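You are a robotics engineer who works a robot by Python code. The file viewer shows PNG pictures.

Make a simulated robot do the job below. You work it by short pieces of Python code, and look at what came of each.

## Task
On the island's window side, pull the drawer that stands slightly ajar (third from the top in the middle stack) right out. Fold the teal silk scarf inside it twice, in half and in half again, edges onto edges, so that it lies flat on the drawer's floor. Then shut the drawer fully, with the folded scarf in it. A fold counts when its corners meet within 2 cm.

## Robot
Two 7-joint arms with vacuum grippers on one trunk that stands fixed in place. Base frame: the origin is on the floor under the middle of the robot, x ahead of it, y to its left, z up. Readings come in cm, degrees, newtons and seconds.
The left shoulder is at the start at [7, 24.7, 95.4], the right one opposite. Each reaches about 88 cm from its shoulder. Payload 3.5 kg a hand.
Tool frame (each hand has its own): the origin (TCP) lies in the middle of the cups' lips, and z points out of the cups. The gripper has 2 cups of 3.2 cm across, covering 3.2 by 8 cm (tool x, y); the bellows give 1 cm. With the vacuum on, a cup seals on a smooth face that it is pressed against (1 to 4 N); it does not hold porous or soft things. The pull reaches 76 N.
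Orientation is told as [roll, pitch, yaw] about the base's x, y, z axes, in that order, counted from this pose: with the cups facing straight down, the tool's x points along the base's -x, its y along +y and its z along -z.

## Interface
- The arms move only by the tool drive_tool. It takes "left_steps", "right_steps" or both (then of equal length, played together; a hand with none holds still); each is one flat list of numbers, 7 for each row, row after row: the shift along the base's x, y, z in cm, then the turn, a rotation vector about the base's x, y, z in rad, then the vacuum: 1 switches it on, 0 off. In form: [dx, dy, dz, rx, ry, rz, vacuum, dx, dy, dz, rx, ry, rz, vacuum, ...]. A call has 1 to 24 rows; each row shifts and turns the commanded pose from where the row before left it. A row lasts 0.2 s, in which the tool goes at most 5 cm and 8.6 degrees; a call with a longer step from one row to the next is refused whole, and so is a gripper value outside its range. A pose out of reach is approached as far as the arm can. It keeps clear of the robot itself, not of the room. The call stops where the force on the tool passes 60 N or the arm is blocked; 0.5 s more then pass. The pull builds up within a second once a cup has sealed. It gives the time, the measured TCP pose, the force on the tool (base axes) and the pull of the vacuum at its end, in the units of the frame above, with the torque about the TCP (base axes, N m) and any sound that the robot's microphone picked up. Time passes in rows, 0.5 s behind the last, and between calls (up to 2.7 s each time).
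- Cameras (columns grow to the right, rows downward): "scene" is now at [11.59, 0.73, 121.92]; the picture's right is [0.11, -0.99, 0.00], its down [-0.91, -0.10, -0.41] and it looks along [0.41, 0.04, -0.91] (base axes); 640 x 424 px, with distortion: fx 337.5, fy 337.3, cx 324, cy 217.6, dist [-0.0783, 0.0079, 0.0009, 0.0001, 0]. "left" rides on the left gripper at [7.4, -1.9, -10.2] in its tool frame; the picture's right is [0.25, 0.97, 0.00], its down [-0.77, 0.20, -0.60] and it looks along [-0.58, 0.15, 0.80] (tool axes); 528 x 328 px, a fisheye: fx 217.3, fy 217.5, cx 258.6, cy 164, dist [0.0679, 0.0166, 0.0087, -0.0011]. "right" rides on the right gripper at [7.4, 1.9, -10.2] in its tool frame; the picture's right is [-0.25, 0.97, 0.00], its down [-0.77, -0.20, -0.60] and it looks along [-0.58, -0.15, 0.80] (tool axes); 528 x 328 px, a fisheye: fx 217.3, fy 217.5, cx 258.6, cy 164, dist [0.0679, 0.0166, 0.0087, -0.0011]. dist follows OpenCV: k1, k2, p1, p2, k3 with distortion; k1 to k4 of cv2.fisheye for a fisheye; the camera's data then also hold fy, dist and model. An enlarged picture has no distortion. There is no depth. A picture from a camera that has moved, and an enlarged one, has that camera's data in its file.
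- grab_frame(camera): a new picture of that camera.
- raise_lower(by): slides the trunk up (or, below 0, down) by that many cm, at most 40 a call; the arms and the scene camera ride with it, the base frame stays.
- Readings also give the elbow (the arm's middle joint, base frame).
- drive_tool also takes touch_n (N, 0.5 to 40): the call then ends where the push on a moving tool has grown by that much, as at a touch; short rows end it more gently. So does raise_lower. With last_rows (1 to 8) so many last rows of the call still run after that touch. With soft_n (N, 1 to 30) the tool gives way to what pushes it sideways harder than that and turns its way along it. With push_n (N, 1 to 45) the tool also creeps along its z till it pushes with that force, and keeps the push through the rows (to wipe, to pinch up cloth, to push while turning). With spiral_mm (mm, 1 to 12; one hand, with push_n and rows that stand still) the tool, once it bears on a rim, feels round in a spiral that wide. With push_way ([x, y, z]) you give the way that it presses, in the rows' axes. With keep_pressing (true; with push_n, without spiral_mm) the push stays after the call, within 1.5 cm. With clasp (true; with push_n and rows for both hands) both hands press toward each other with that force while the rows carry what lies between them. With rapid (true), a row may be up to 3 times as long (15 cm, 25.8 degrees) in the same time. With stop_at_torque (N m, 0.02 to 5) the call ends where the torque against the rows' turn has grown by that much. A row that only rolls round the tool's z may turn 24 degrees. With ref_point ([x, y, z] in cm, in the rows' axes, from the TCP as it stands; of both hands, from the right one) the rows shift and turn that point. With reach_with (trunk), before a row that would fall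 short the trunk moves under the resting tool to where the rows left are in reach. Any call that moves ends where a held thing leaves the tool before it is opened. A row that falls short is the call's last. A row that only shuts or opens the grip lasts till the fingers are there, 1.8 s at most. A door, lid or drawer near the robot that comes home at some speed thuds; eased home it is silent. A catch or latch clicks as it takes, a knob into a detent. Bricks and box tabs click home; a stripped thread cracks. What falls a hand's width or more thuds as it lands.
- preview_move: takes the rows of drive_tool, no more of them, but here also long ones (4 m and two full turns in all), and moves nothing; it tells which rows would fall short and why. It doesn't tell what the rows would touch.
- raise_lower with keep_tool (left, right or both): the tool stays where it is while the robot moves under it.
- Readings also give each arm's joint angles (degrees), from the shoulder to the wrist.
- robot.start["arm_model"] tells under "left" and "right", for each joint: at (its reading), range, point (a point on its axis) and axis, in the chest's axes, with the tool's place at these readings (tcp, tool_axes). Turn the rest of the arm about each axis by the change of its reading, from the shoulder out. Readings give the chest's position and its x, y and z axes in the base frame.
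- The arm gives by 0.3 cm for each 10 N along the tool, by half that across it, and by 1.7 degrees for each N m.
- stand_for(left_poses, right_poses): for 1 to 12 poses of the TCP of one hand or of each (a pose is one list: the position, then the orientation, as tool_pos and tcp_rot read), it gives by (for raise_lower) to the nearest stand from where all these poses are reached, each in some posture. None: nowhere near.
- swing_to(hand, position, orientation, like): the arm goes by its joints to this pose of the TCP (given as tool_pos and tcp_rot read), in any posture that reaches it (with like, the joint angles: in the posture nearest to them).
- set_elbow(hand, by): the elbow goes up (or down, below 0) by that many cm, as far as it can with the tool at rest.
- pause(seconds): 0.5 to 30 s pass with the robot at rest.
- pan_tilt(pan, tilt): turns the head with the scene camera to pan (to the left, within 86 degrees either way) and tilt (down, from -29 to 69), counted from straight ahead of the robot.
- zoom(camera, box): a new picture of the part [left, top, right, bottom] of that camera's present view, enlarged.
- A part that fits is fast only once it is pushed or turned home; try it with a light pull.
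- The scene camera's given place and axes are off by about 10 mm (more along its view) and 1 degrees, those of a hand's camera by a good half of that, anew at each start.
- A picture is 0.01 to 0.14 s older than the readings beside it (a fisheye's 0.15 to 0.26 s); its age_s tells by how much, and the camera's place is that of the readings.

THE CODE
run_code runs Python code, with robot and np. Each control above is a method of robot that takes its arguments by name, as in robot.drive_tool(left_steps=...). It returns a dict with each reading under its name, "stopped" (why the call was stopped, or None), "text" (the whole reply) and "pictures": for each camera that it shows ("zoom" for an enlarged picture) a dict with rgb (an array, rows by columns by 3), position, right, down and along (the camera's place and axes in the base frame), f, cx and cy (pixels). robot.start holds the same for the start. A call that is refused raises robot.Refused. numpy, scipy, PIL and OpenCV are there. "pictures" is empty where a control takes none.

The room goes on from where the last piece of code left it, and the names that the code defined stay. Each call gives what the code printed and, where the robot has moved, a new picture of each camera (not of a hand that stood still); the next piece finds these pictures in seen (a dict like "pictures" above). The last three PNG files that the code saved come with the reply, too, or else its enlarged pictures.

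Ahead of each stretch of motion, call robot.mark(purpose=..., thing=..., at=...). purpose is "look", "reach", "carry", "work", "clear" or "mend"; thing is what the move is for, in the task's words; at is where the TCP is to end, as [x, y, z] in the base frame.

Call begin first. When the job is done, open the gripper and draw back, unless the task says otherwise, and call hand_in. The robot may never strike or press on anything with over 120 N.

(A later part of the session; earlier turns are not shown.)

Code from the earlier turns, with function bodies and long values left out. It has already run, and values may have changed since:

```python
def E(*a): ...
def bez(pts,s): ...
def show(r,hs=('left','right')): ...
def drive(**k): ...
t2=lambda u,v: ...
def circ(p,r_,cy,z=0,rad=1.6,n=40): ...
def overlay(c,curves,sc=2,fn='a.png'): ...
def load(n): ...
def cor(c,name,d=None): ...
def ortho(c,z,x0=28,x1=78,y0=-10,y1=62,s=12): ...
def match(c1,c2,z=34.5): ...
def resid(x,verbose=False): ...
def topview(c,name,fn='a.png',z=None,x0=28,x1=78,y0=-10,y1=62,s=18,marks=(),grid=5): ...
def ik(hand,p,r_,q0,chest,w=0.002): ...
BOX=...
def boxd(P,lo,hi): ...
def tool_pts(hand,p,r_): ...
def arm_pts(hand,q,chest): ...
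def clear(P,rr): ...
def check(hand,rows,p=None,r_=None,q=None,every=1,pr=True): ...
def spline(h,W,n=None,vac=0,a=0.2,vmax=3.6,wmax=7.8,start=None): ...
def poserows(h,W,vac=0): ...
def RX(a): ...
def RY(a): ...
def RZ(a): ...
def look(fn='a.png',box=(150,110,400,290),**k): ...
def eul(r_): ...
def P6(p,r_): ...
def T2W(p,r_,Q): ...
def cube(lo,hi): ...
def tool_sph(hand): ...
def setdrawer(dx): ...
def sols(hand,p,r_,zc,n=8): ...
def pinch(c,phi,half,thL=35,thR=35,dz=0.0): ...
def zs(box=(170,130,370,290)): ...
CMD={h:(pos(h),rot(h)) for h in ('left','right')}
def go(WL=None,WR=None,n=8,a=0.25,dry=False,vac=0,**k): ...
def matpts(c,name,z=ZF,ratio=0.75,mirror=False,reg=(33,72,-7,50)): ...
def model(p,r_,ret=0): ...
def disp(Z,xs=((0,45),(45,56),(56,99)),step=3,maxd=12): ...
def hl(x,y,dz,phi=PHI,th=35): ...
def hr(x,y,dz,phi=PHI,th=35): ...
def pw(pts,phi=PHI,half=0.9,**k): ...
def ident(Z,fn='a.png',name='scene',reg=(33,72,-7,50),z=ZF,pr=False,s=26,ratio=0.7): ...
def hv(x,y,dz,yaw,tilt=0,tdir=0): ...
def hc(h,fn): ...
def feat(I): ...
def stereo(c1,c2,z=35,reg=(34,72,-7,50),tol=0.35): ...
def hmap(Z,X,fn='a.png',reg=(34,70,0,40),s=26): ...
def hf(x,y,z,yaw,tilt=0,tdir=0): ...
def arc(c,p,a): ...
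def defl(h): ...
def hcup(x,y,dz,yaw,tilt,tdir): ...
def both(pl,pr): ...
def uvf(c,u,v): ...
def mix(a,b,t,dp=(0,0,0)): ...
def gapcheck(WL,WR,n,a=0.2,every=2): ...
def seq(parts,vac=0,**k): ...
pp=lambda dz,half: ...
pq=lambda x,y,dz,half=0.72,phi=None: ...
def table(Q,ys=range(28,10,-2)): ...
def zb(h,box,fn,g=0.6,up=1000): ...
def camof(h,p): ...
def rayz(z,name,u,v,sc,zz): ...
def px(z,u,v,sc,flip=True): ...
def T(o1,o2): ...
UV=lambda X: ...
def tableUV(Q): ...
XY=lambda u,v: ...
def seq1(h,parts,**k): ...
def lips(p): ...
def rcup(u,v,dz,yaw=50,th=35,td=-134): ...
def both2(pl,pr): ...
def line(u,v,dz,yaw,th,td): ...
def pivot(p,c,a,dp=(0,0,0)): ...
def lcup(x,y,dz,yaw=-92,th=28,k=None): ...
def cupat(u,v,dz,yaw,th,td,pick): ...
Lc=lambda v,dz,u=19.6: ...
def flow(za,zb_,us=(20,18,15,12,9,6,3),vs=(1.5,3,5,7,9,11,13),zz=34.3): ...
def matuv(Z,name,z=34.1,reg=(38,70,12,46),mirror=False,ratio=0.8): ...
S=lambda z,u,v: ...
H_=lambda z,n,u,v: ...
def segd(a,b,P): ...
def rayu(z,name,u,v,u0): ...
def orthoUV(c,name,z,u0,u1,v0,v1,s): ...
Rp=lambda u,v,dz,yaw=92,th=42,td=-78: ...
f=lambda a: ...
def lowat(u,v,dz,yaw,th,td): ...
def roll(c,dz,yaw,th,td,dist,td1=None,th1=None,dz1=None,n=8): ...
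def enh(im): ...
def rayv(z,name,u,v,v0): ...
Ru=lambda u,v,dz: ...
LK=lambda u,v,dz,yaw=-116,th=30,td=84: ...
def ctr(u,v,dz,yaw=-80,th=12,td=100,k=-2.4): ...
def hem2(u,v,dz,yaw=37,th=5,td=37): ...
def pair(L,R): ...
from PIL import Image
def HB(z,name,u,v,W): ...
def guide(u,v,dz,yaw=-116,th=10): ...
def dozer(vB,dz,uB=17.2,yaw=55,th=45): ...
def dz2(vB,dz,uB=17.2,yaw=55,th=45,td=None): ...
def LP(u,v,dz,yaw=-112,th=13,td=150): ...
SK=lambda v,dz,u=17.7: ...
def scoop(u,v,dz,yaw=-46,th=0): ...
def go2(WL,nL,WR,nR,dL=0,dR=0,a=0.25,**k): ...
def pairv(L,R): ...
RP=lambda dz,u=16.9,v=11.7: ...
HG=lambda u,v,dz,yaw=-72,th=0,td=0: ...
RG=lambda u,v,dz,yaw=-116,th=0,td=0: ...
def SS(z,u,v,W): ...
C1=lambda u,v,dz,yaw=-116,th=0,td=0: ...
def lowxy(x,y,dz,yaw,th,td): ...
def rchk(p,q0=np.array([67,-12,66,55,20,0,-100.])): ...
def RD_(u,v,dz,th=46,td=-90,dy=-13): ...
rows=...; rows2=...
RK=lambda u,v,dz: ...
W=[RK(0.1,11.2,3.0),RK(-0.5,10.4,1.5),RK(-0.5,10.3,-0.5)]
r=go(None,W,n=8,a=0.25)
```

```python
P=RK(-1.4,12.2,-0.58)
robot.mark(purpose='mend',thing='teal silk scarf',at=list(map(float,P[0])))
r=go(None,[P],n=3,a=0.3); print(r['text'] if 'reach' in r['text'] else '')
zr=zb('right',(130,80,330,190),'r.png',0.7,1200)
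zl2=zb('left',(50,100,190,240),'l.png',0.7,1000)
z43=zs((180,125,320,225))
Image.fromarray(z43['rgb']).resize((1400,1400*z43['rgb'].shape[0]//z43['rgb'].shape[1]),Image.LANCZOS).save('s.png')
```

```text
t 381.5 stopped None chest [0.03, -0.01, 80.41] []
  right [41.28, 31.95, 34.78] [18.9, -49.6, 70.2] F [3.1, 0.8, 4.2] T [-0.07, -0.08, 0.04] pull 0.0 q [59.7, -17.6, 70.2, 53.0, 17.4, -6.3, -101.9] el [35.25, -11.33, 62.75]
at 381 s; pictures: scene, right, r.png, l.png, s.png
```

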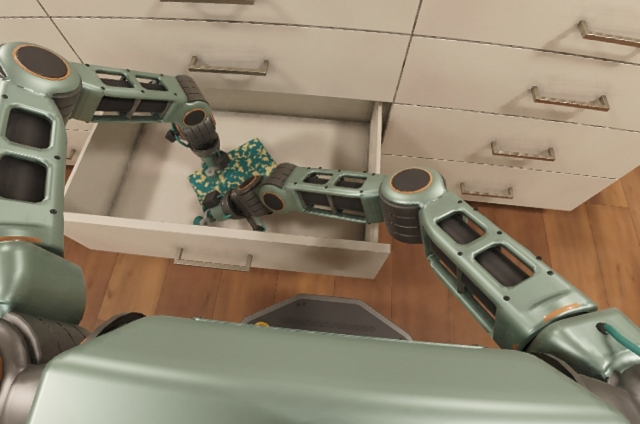

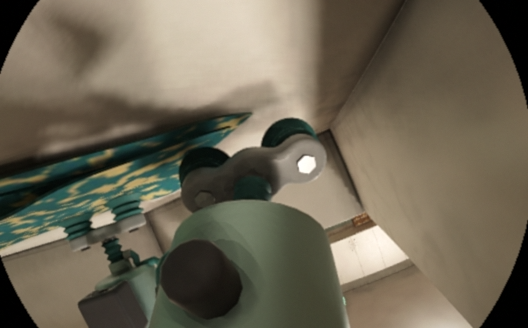

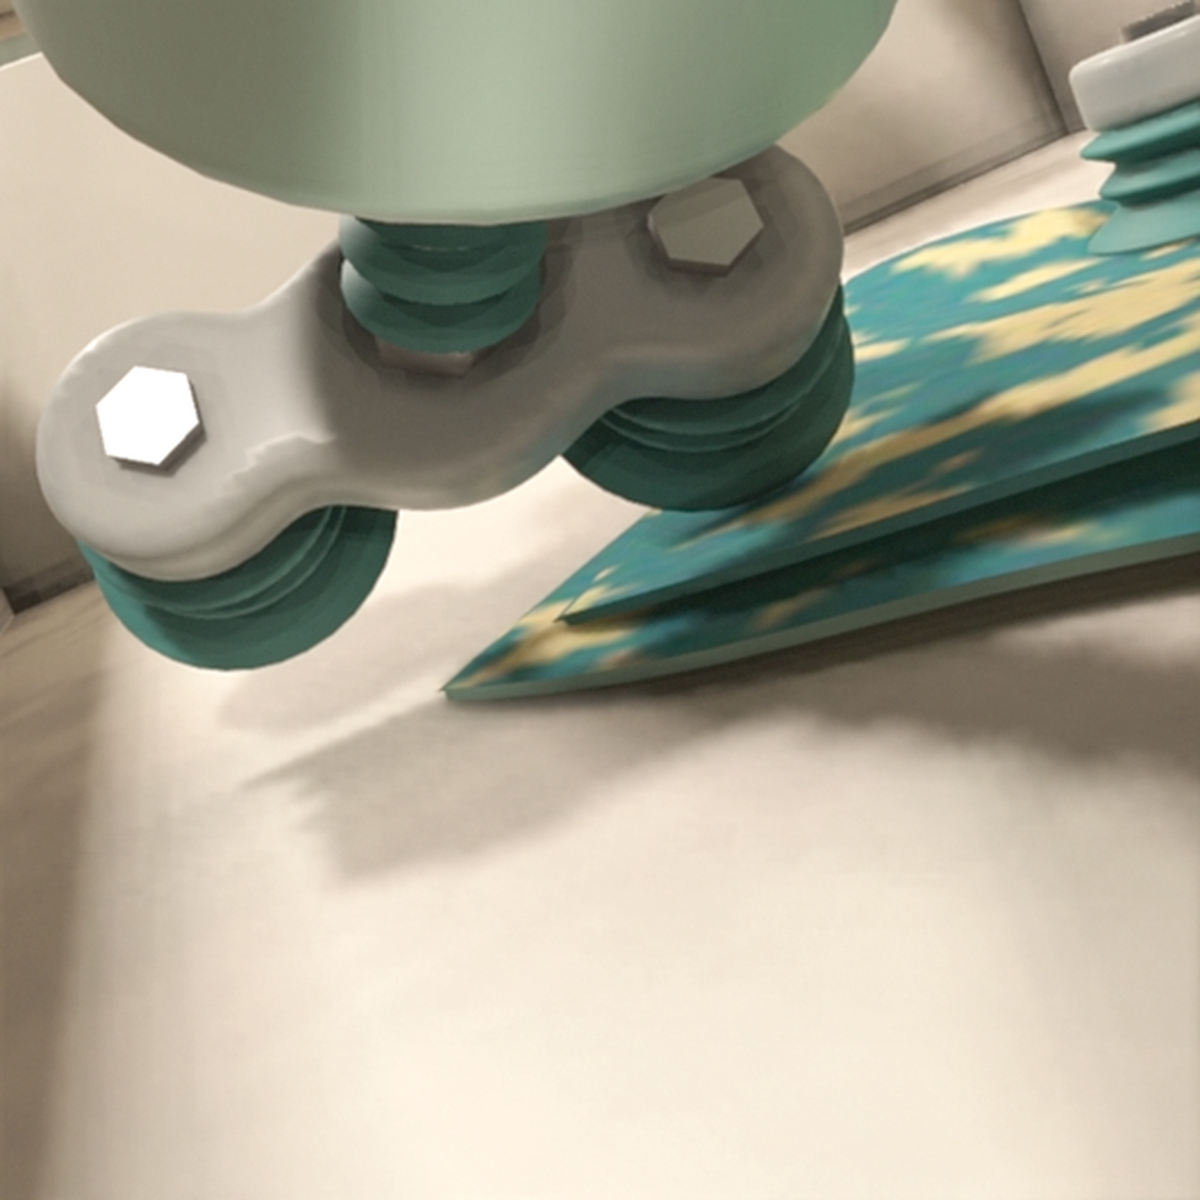

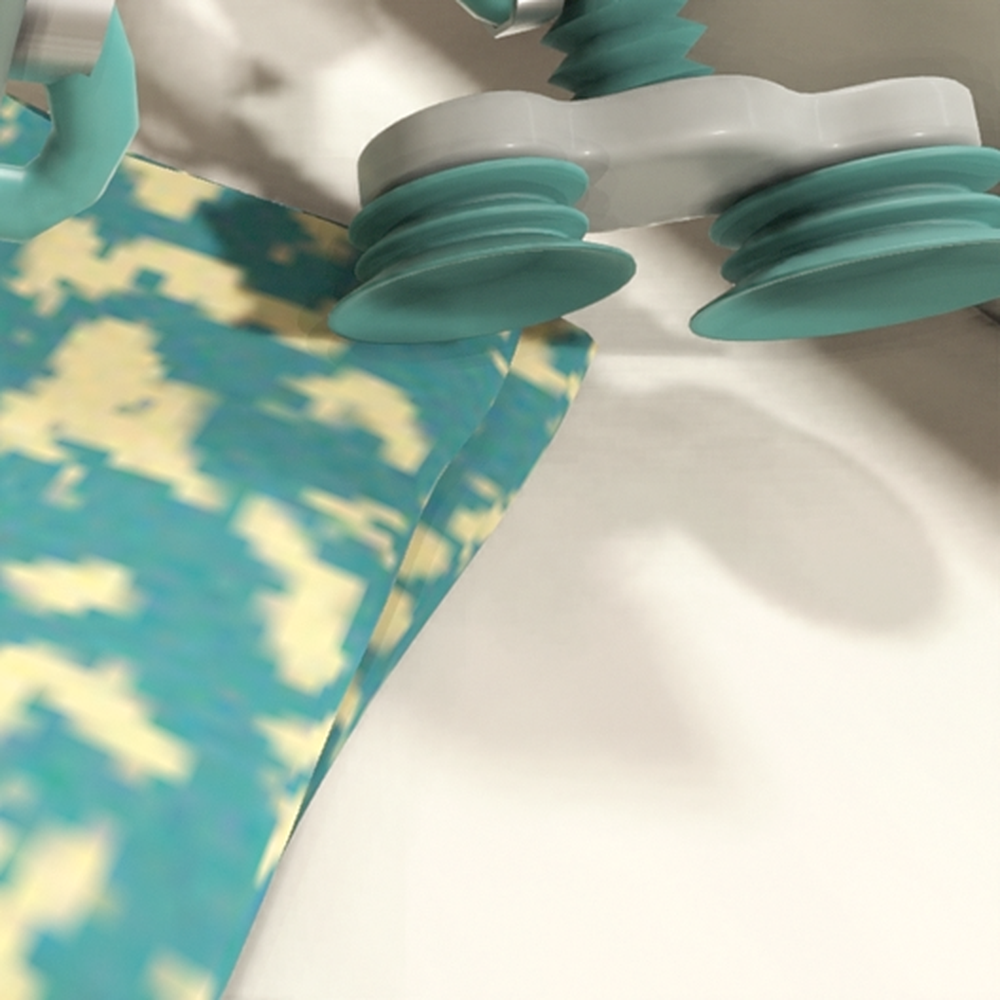

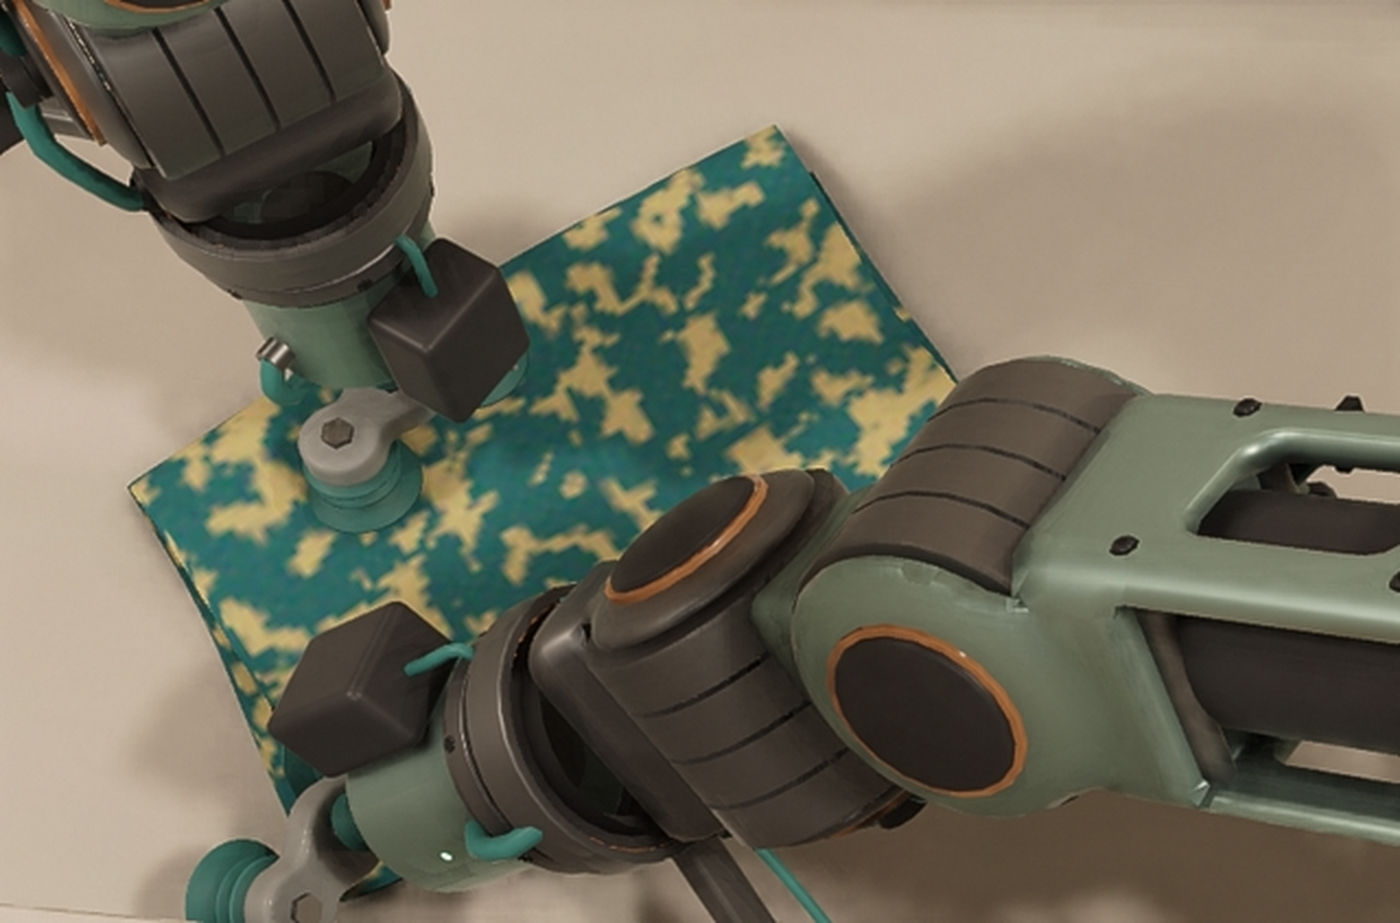

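```python
P=RK(-1.0,12.2,3.2)
robot.mark(purpose='clear',thing='teal silk scarf',at=list(map(float,P[0])))
r=go(None,[RK(-1.45,12.3,0.9),P],n=6,a=0.35); print(r['text'] if 'reach' in r['text'] else '')
zr=zb('right',(90,50,310,190),'r.png',0.7,1200)
zl2=zb('left',(50,100,190,240),'l.png',0.7,1000)
z44=zs((180,125,320,225))
Image.fromarray(z44['rgb']).resize((1400,1400*z44['rgb'].shape[0]//z44['rgb'].shape[1]),Image.LANCZOS).save('s.png')
```

```text
t 382.8 stopped None chest [0.02, -0.02, 80.42] []
  right [41.33, 31.71, 38.43] [19.3, -49.6, 69.7] F [0.0, -0.1, 0.6] T [0.0, 0.02, 0.02] pull 0.0 q [63.2, -14.8, 73.6, 60.8, 20.6, -2.8, -99.7] el [36.94, -12.63, 64.39]
at 383 s; pictures: scene, right, r.png, l.png, s.png
```

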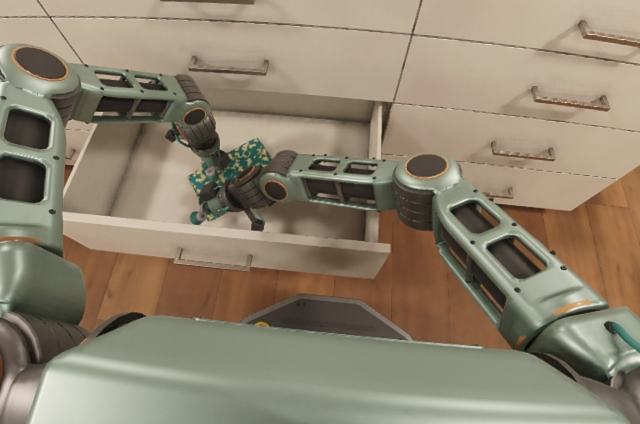

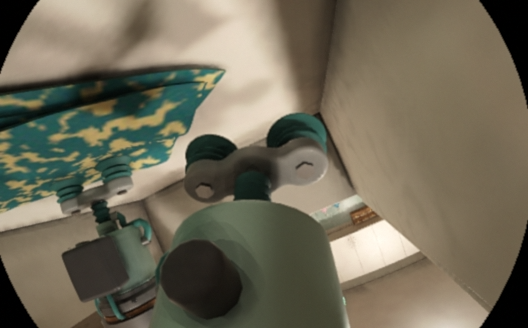

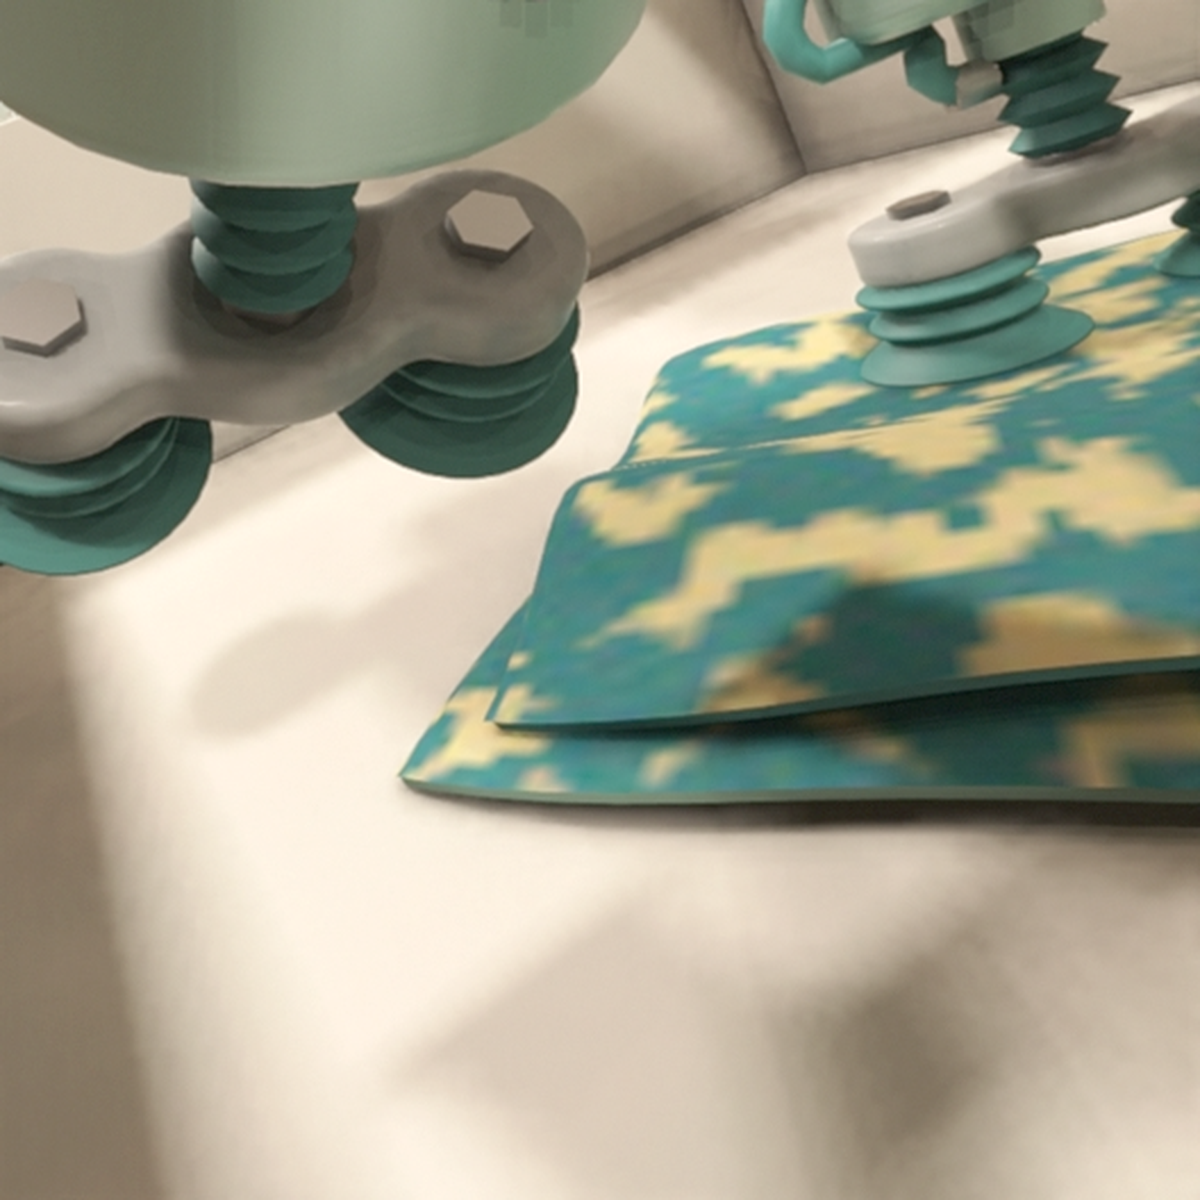

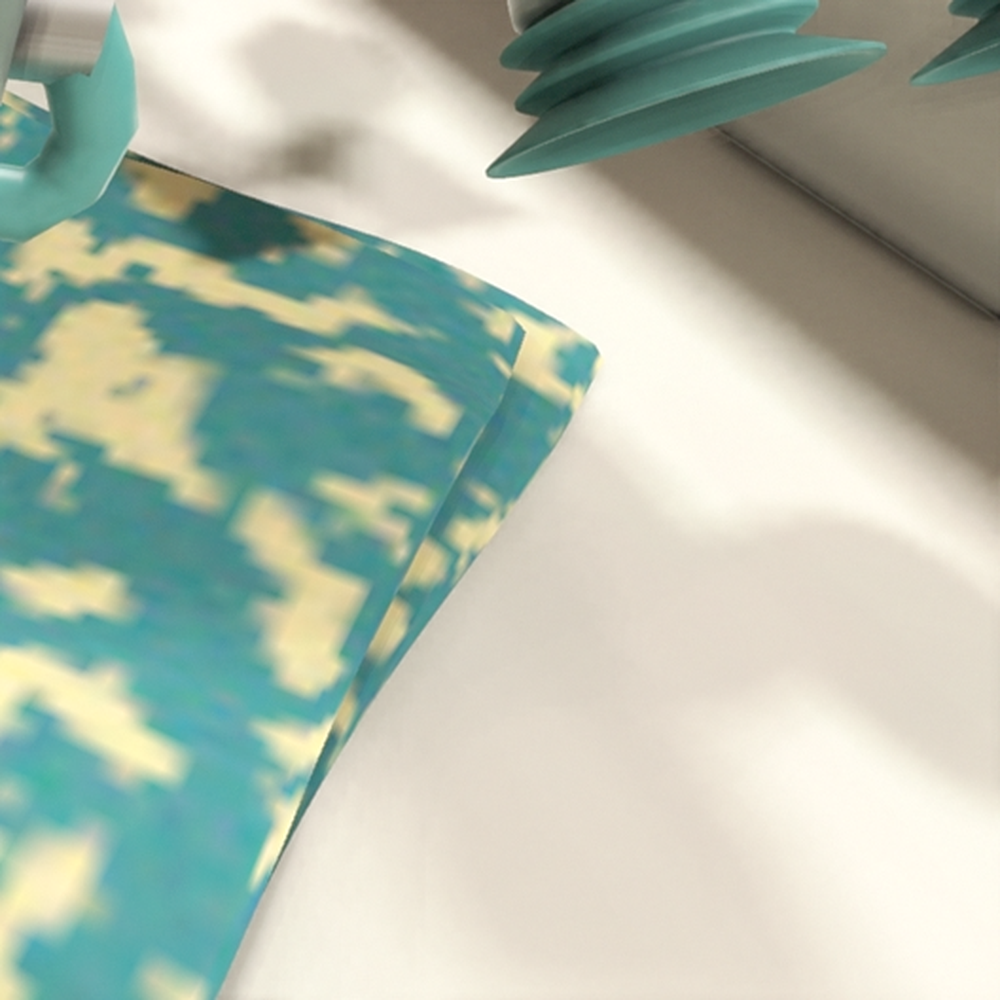

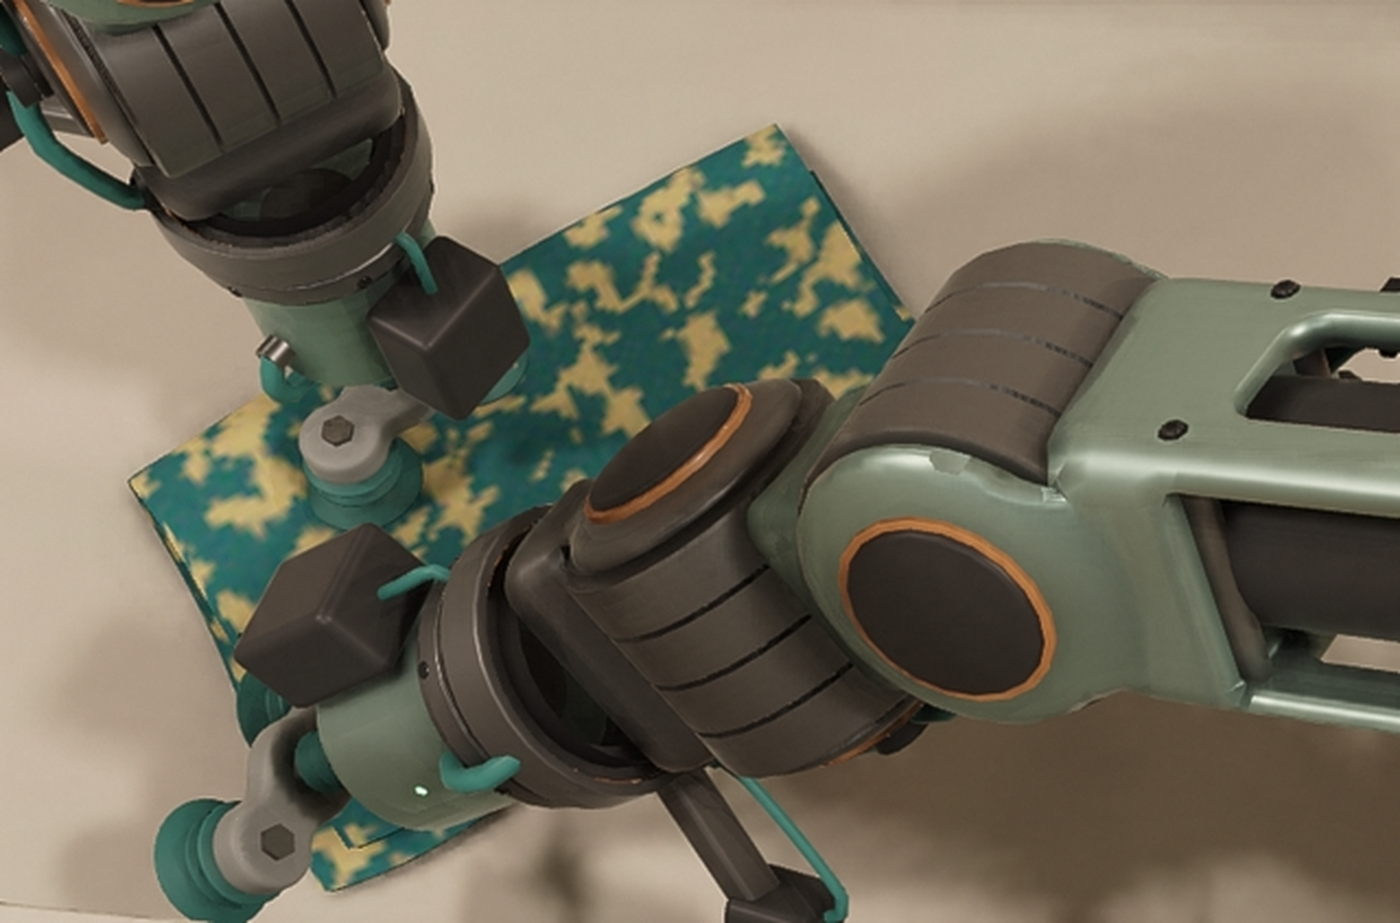

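```python
for nm,l,rr,s in [('upK',(521,325),(490,720),(347,848)),('lowK',(599,350),(401,777),(328,891))]:
    X,e=T(HB(zl2,'left',*l,1000),HB(zr,'right',*rr,1200)); print(nm,UV(X),round(e,2))
    X,e=T(SS(z44,*s,1400),HB(zr,'right',*rr,1200)); print(nm,UV(X),round(e,2))
for nm,l,rr in [('patch',(440,430),(595,490)),('patch2',(300,352),(720,487))]:
    X,e=T(HB(zl2,'left',*l,1000),HB(zr,'right',*rr,1200)); print(nm,UV(X),round(e,2))
zr3=robot.zoom(camera='right',box=[0,50,250,220])['pictures']['zoom']
for c1,c2 in ((cor(zr3,'right'),cor(zl2,'left')),(cor(zr3,'right'),cor(z43,'scene'))):
    try:
        q=stereo(c1,c2,z=34.5); print(len(q)); print(np.array([UV(x) for x in q if UV(x)[0]<4 or UV(x)[1]>8])[:40])
    except Exception as e: print(e)
```

```text
upK [-2.2 13.2  0.6] 0.14
upK [-2.3 13.3  0.6] 0.1
lowK [-3.3 13.8  0.3] 0.13
lowK [-3.4 14.   0.4] 0.08
patch [-1.3  8.9  1.5] 0.1
patch2 [0.5 9.5 1.4] 0.1
83
[[-3.  13.2  0.3]
 [-0.  11.7  0.9]
 [ 2.6 10.6  1. ]
 [ 1.4 12.4  0.8]
 [ 1.4 12.4  0.8]
 [ 3.7 10.9  0.9]
 [ 2.3 12.7  0.9]
 [-1.  12.1  0.8]
 [-3.  13.1  0.3]
 [ 1.3 11.7  0.9]
 [ 3.  10.6  0.9]
 [ 1.4 12.5  0.8]
 [ 3.7 10.9  0.9]
 [-2.2 14.5  0.3]
 [-1.3 14.2  0.4]
 [-0.4 12.3  0.8]
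 [ 0.  11.7  0.9]
 [ 1.2 11.7  0.9]
 [ 1.5 12.4  0.8]
 [ 3.  10.6  1. ]
 [ 4.   9.8  1. ]
 [-3.  13.1  0.3]
 [-0.4 12.3  0.8]
 [ 0.1 11.6  0.9]
 [ 1.5 12.3  0.8]
 [ 3.  10.6  1. ]
 [-1.2 14.8  0.4]
 [-0.6 13.4  0.6]
 [ 2.3 12.6  0.9]
 [-0.5 12.3  0.8]
 [-1.  12.1  0.8]
 [ 3.1  9.7  1.1]
 [-3.  13.2  0.3]
 [ 3.2  9.8  1. ]
 [ 3.7  9.5  1. ]
 [-1.9 14.1  0.4]
 [ 2.6 10.6  1. ]
 [ 3.  10.7  0.9]
 [ 1.5 12.4  0.8]
 [ 3.7  9.5  1. ]]
126
[[ 3.9  9.9  1.3]
 [ 5.5  8.1  1. ]
 [ 7.   9.2  1. ]
 [ 9.1  8.5  0.9]
 [ 9.1  8.5  0.9]
 [ 9.5  8.7  0.9]
 [ 3.9  6.3  0.8]
 [ 8.4  9.2  1. ]
 [ 8.4  9.2  1. ]
 [ 9.6  8.6  0.9]
 [ 1.   4.5  1. ]
 [ 3.9  9.3  1.3]
 [ 7.   8.7  1. ]
 [ 7.   8.7  1. ]
 [ 9.1  8.5  0.9]
 [ 9.1  8.5  0.9]
 [ 9.5  8.7  0.9]
 [ 9.5  8.7  0.9]
 [ 5.5  8.2  1. ]
 [ 7.3  9.2  1. ]
 [ 7.3  9.2  1. ]
 [ 3.9 10.   1.4]
 [10.9  8.8  0.9]
 [10.9  8.8  0.9]
 [ 6.3  8.8  1.1]
 [ 7.   8.7  1. ]
 [ 7.   8.7  1. ]
 [ 9.7  8.7  0.9]
 [ 6.   8.9  1.1]
 [ 7.3  9.2  1. ]
 [ 8.5  8.3  0.9]]
at 383 s; pictures: 949_zoom.png
```

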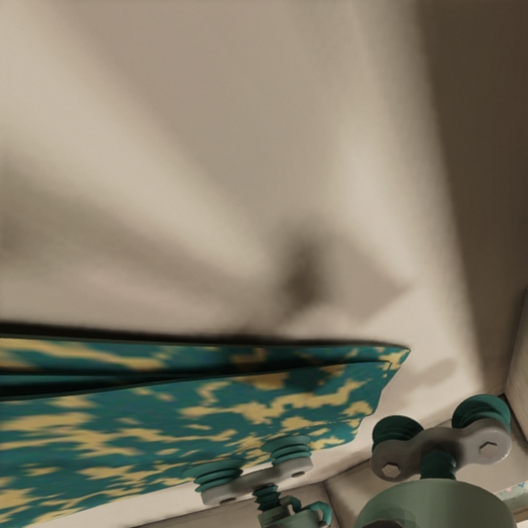

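```python
for P in [RP(1.6),RP(2.5),lowat(16.9,11.7,2.2,94,40,-95),lowat(16.9,11.7,2.2,94,35,-95),lowat(16.0,11.7,2.2,80,35,-110)]:
    pair(CMD['left'],P); print(P[0].round(1),UV(camof('right',*P)) if True else '')
```

```text
gap 7.9 (11, 0) L (4.0, 'h2', 13) [  89.   30.   43.   77.   44.   -9. -155.] 0.0 R (4.4, 'cab', 17) [  71.  -10.   62.   41.   16.  -23. -116.] 0.0
Traceback (most recent call last):
  File "code310", line 2, in <module>
    pair(CMD['left'],P); print(P[0].round(1),UV(camof('right',*P)) if True else '')
                                                ~~~~~^^^^^^^^^^^^
TypeError: camof() takes 2 positional arguments but 3 were given
at 383 s; pictures: none, as the robot has not moved
```

```python
for P in [RP(1.6),RP(2.5),lowat(16.9,11.7,2.2,94,40,-95),lowat(16.9,11.7,2.2,94,35,-95),lowat(16.0,11.7,2.2,80,35,-110)]:
    pair(CMD['left'],P); print(P[0].round(1),UV(P[0]+P[1].apply(np.diag([-1,1,-1])@np.array([7.4,1.9,-10.2]))))
print(BOX)
```

```text
gap 7.9 (11, 0) L (4.0, 'h2', 13) [  89.   30.   43.   77.   44.   -9. -155.] 0.0 R (4.4, 'cab', 17) [  71.  -10.   62.   41.   16.  -23. -116.] 0.0
[59.  19.1 36.4] [25.6 19.1  4.7]
gap 7.6 (11, 0) L (4.0, 'h2', 13) [  89.   30.   43.   77.   44.   -9. -155.] 0.0 R (4.2, 'cab', 17) [  72.  -10.   63.   44.   17.  -22. -115.] 0.0
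[59.  19.1 37.3] [25.6 19.1  5.6]
gap 7.5 (11, 0) L (4.0, 'h2', 13) [  89.   30.   43.   77.   44.   -9. -155.] 0.0 R (3.9, 'cab', 17) [  74.  -14.   60.   40.   22.  -23. -113.] 0.0
[59.1 19.2 36.9] [25.3 18.8  6.5]
gap 7.4 (11, 0) L (4.0, 'h2', 13) [  89.   30.   43.   77.   44.   -9. -155.] 0.0 R (3.8, 'cab', 17) [  75.  -17.   56.   36.   25.  -25. -111.] 0.0
[59.1 19.4 36.7] [25.  18.5  7.4]
gap 6.7 (11, 0) L (4.0, 'h2', 13) [  89.   30.   43.   77.   44.   -9. -155.] 0.0 R (6.9, 'cab', 17) [  74.  -13.   66.   47.   29.   -5. -104.] 0.0
[58.7 19.3 36.8] [22.2 20.3  7.4]
{'cab': ([66.4, -80, 52], [120, 140, 86]), 'top': ([63, -80, 85], [120, 140, 91]), 'h2': ([63.3, 17, 59], [66.4, 33, 60.8]), 'h1': ([63.3, 17, 73], [66.4, 33, 75.5]), 'front': ([31.2, -9.7, 32], [34.4, 60, 51.7]), 'wallR': ([33, -8, 32], [75, -6.8, 48.7]), 'wallL': ([33, 57.1, 32], [75, 58.3, 48.7]), 'cabR': ([66.4, -80, 0], [120, -9, 86]), 'cabL': ([66.4, 59.5, 0], [120, 140, 86]), 'back': ([74.9, -8, 32], [76, 58, 49])}
at 383 s; pictures: none, as the robot has not moved
```

```python
W=[lowat(8,14,3.6,82,48,-91),RP(2.2)]
gapcheck([CMD['left']],W,12,a=0.25,every=2)
```

```text
2 [55.5 31.9 33. ] [42.1 30.  38.4] gap 6.1 (4.0, 'h2', 13) (2.5, 'front', 9) err 0.0 0.0
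4 [55.5 31.9 33. ] [44.6 25.8 38.4] gap 4.7 (4.0, 'h2', 13) (4.9, 'front', 9) err 0.0 0.0
6 [55.5 31.9 33. ] [48.  22.9 38.4] gap 4.4 (4.0, 'h2', 13) (6.6, 'wallR', 10) err 0.0 0.0
8 [55.5 31.9 33. ] [52.4 20.6 37.9] gap 5.7 (4.0, 'h2', 13) (6.2, 'wallR', 10) err 0.0 0.0
10 [55.5 31.9 33. ] [57.1 19.3 37.3] gap 7.0 (4.0, 'h2', 13) (6.0, 'wallR', 10) err 0.0 0.0
12 [55.5 31.9 33. ] [59.  19.1 37. ] gap 7.7 (4.0, 'h2', 13) (4.2, 'cab', 17) err 0.0 0.0
every row is in reach
at 383 s; pictures: scene
```

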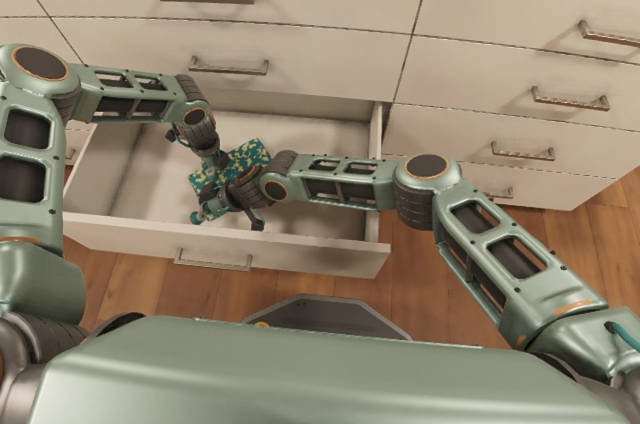

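```python
robot.mark(purpose='reach',thing='teal silk scarf',at=list(map(float,W[-1][0])))
r=go(None,W,n=12,a=0.25)
zr=zb('right',(240,40,400,170),'r.png',0.7,1300)
z45=zs((180,125,320,225))
Image.fromarray(z45['rgb']).resize((1400,1400*z45['rgb'].shape[0]//z45['rgb'].shape[1]),Image.LANCZOS).save('s.png')
```

```text
t 385.7 stopped None chest [0.03, -0.02, 80.44] []
  right [59.04, 18.85, 36.98] [-9.5, -45.5, 97.6] F [0.9, 0.4, 0.3] T [0.03, -0.01, 0.01] pull 0.1 q [71.5, -9.1, 63.7, 43.8, 17.1, -21.2, -116.0] el [39.83, -16.32, 68.07]
at 386 s; pictures: scene, right, r.png, s.png
```

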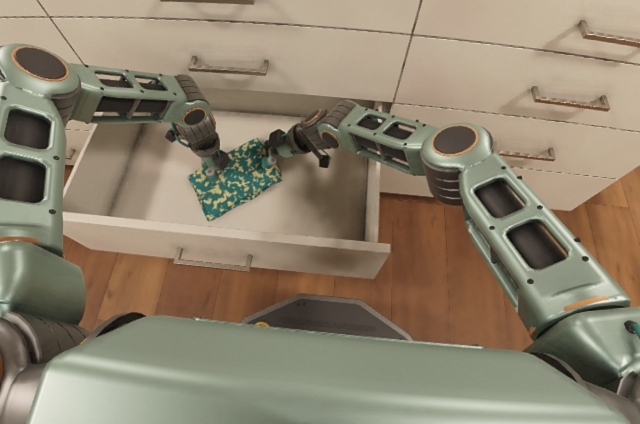

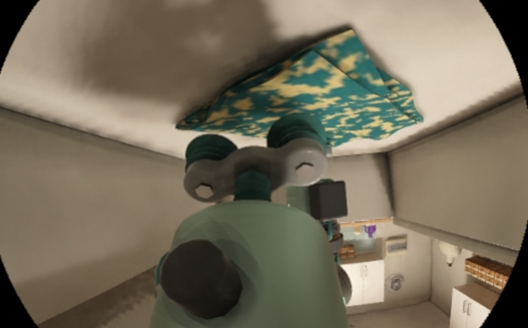

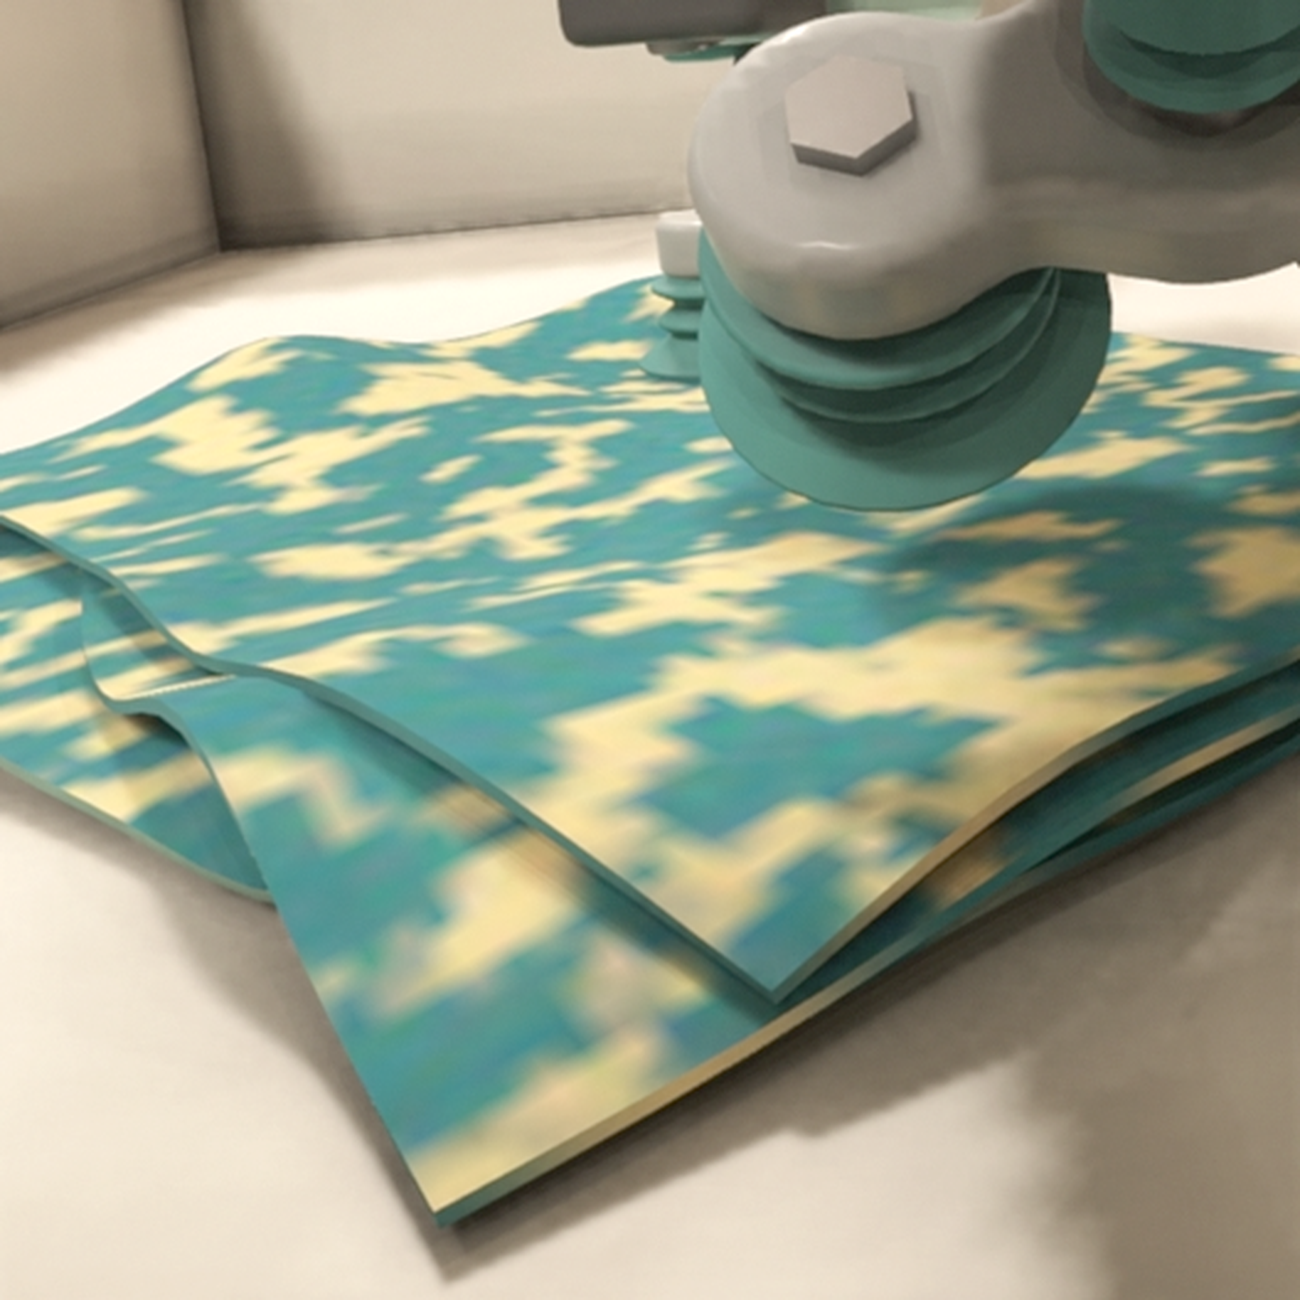

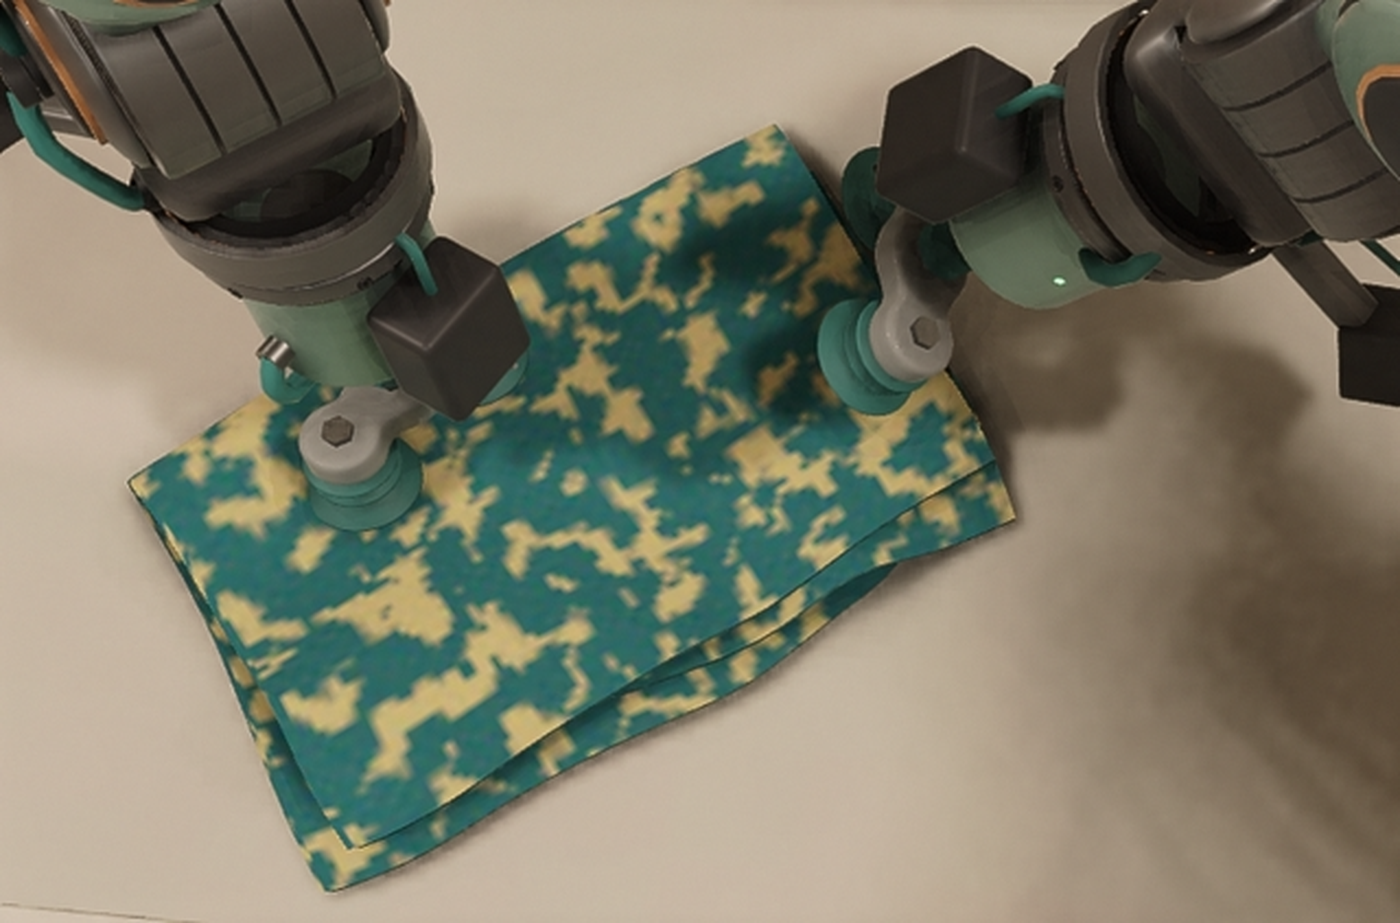

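```python
zs2=robot.zoom(camera='scene',box=[255,160,295,200])['pictures']['zoom']
Image.fromarray(zs2['rgb']).resize((1200,1200*zs2['rgb'].shape[0]//zs2['rgb'].shape[1]),Image.LANCZOS).save('s.png')
C={}
for nm,rr,s in [('TR',(775,993),(994,461)),('BR',(440,1216),(1015,518))]:
    X,e=T(SS(z45,*s,1400),HB(zr,'right',*rr,1300)); C[nm]=X; print(nm,UV(X),round(e,2))
print(np.linalg.norm(C['TR']-C['BR']))
zr5=zb('right',(200,20,380,140),'r.png',0.5,1300)
```

```text
TR [18.1 14.   0.4] 0.04
BR [17.6 15.8  0.1] 0.0
1.8547607567714282
at 386 s; pictures: s.png, r.png
```

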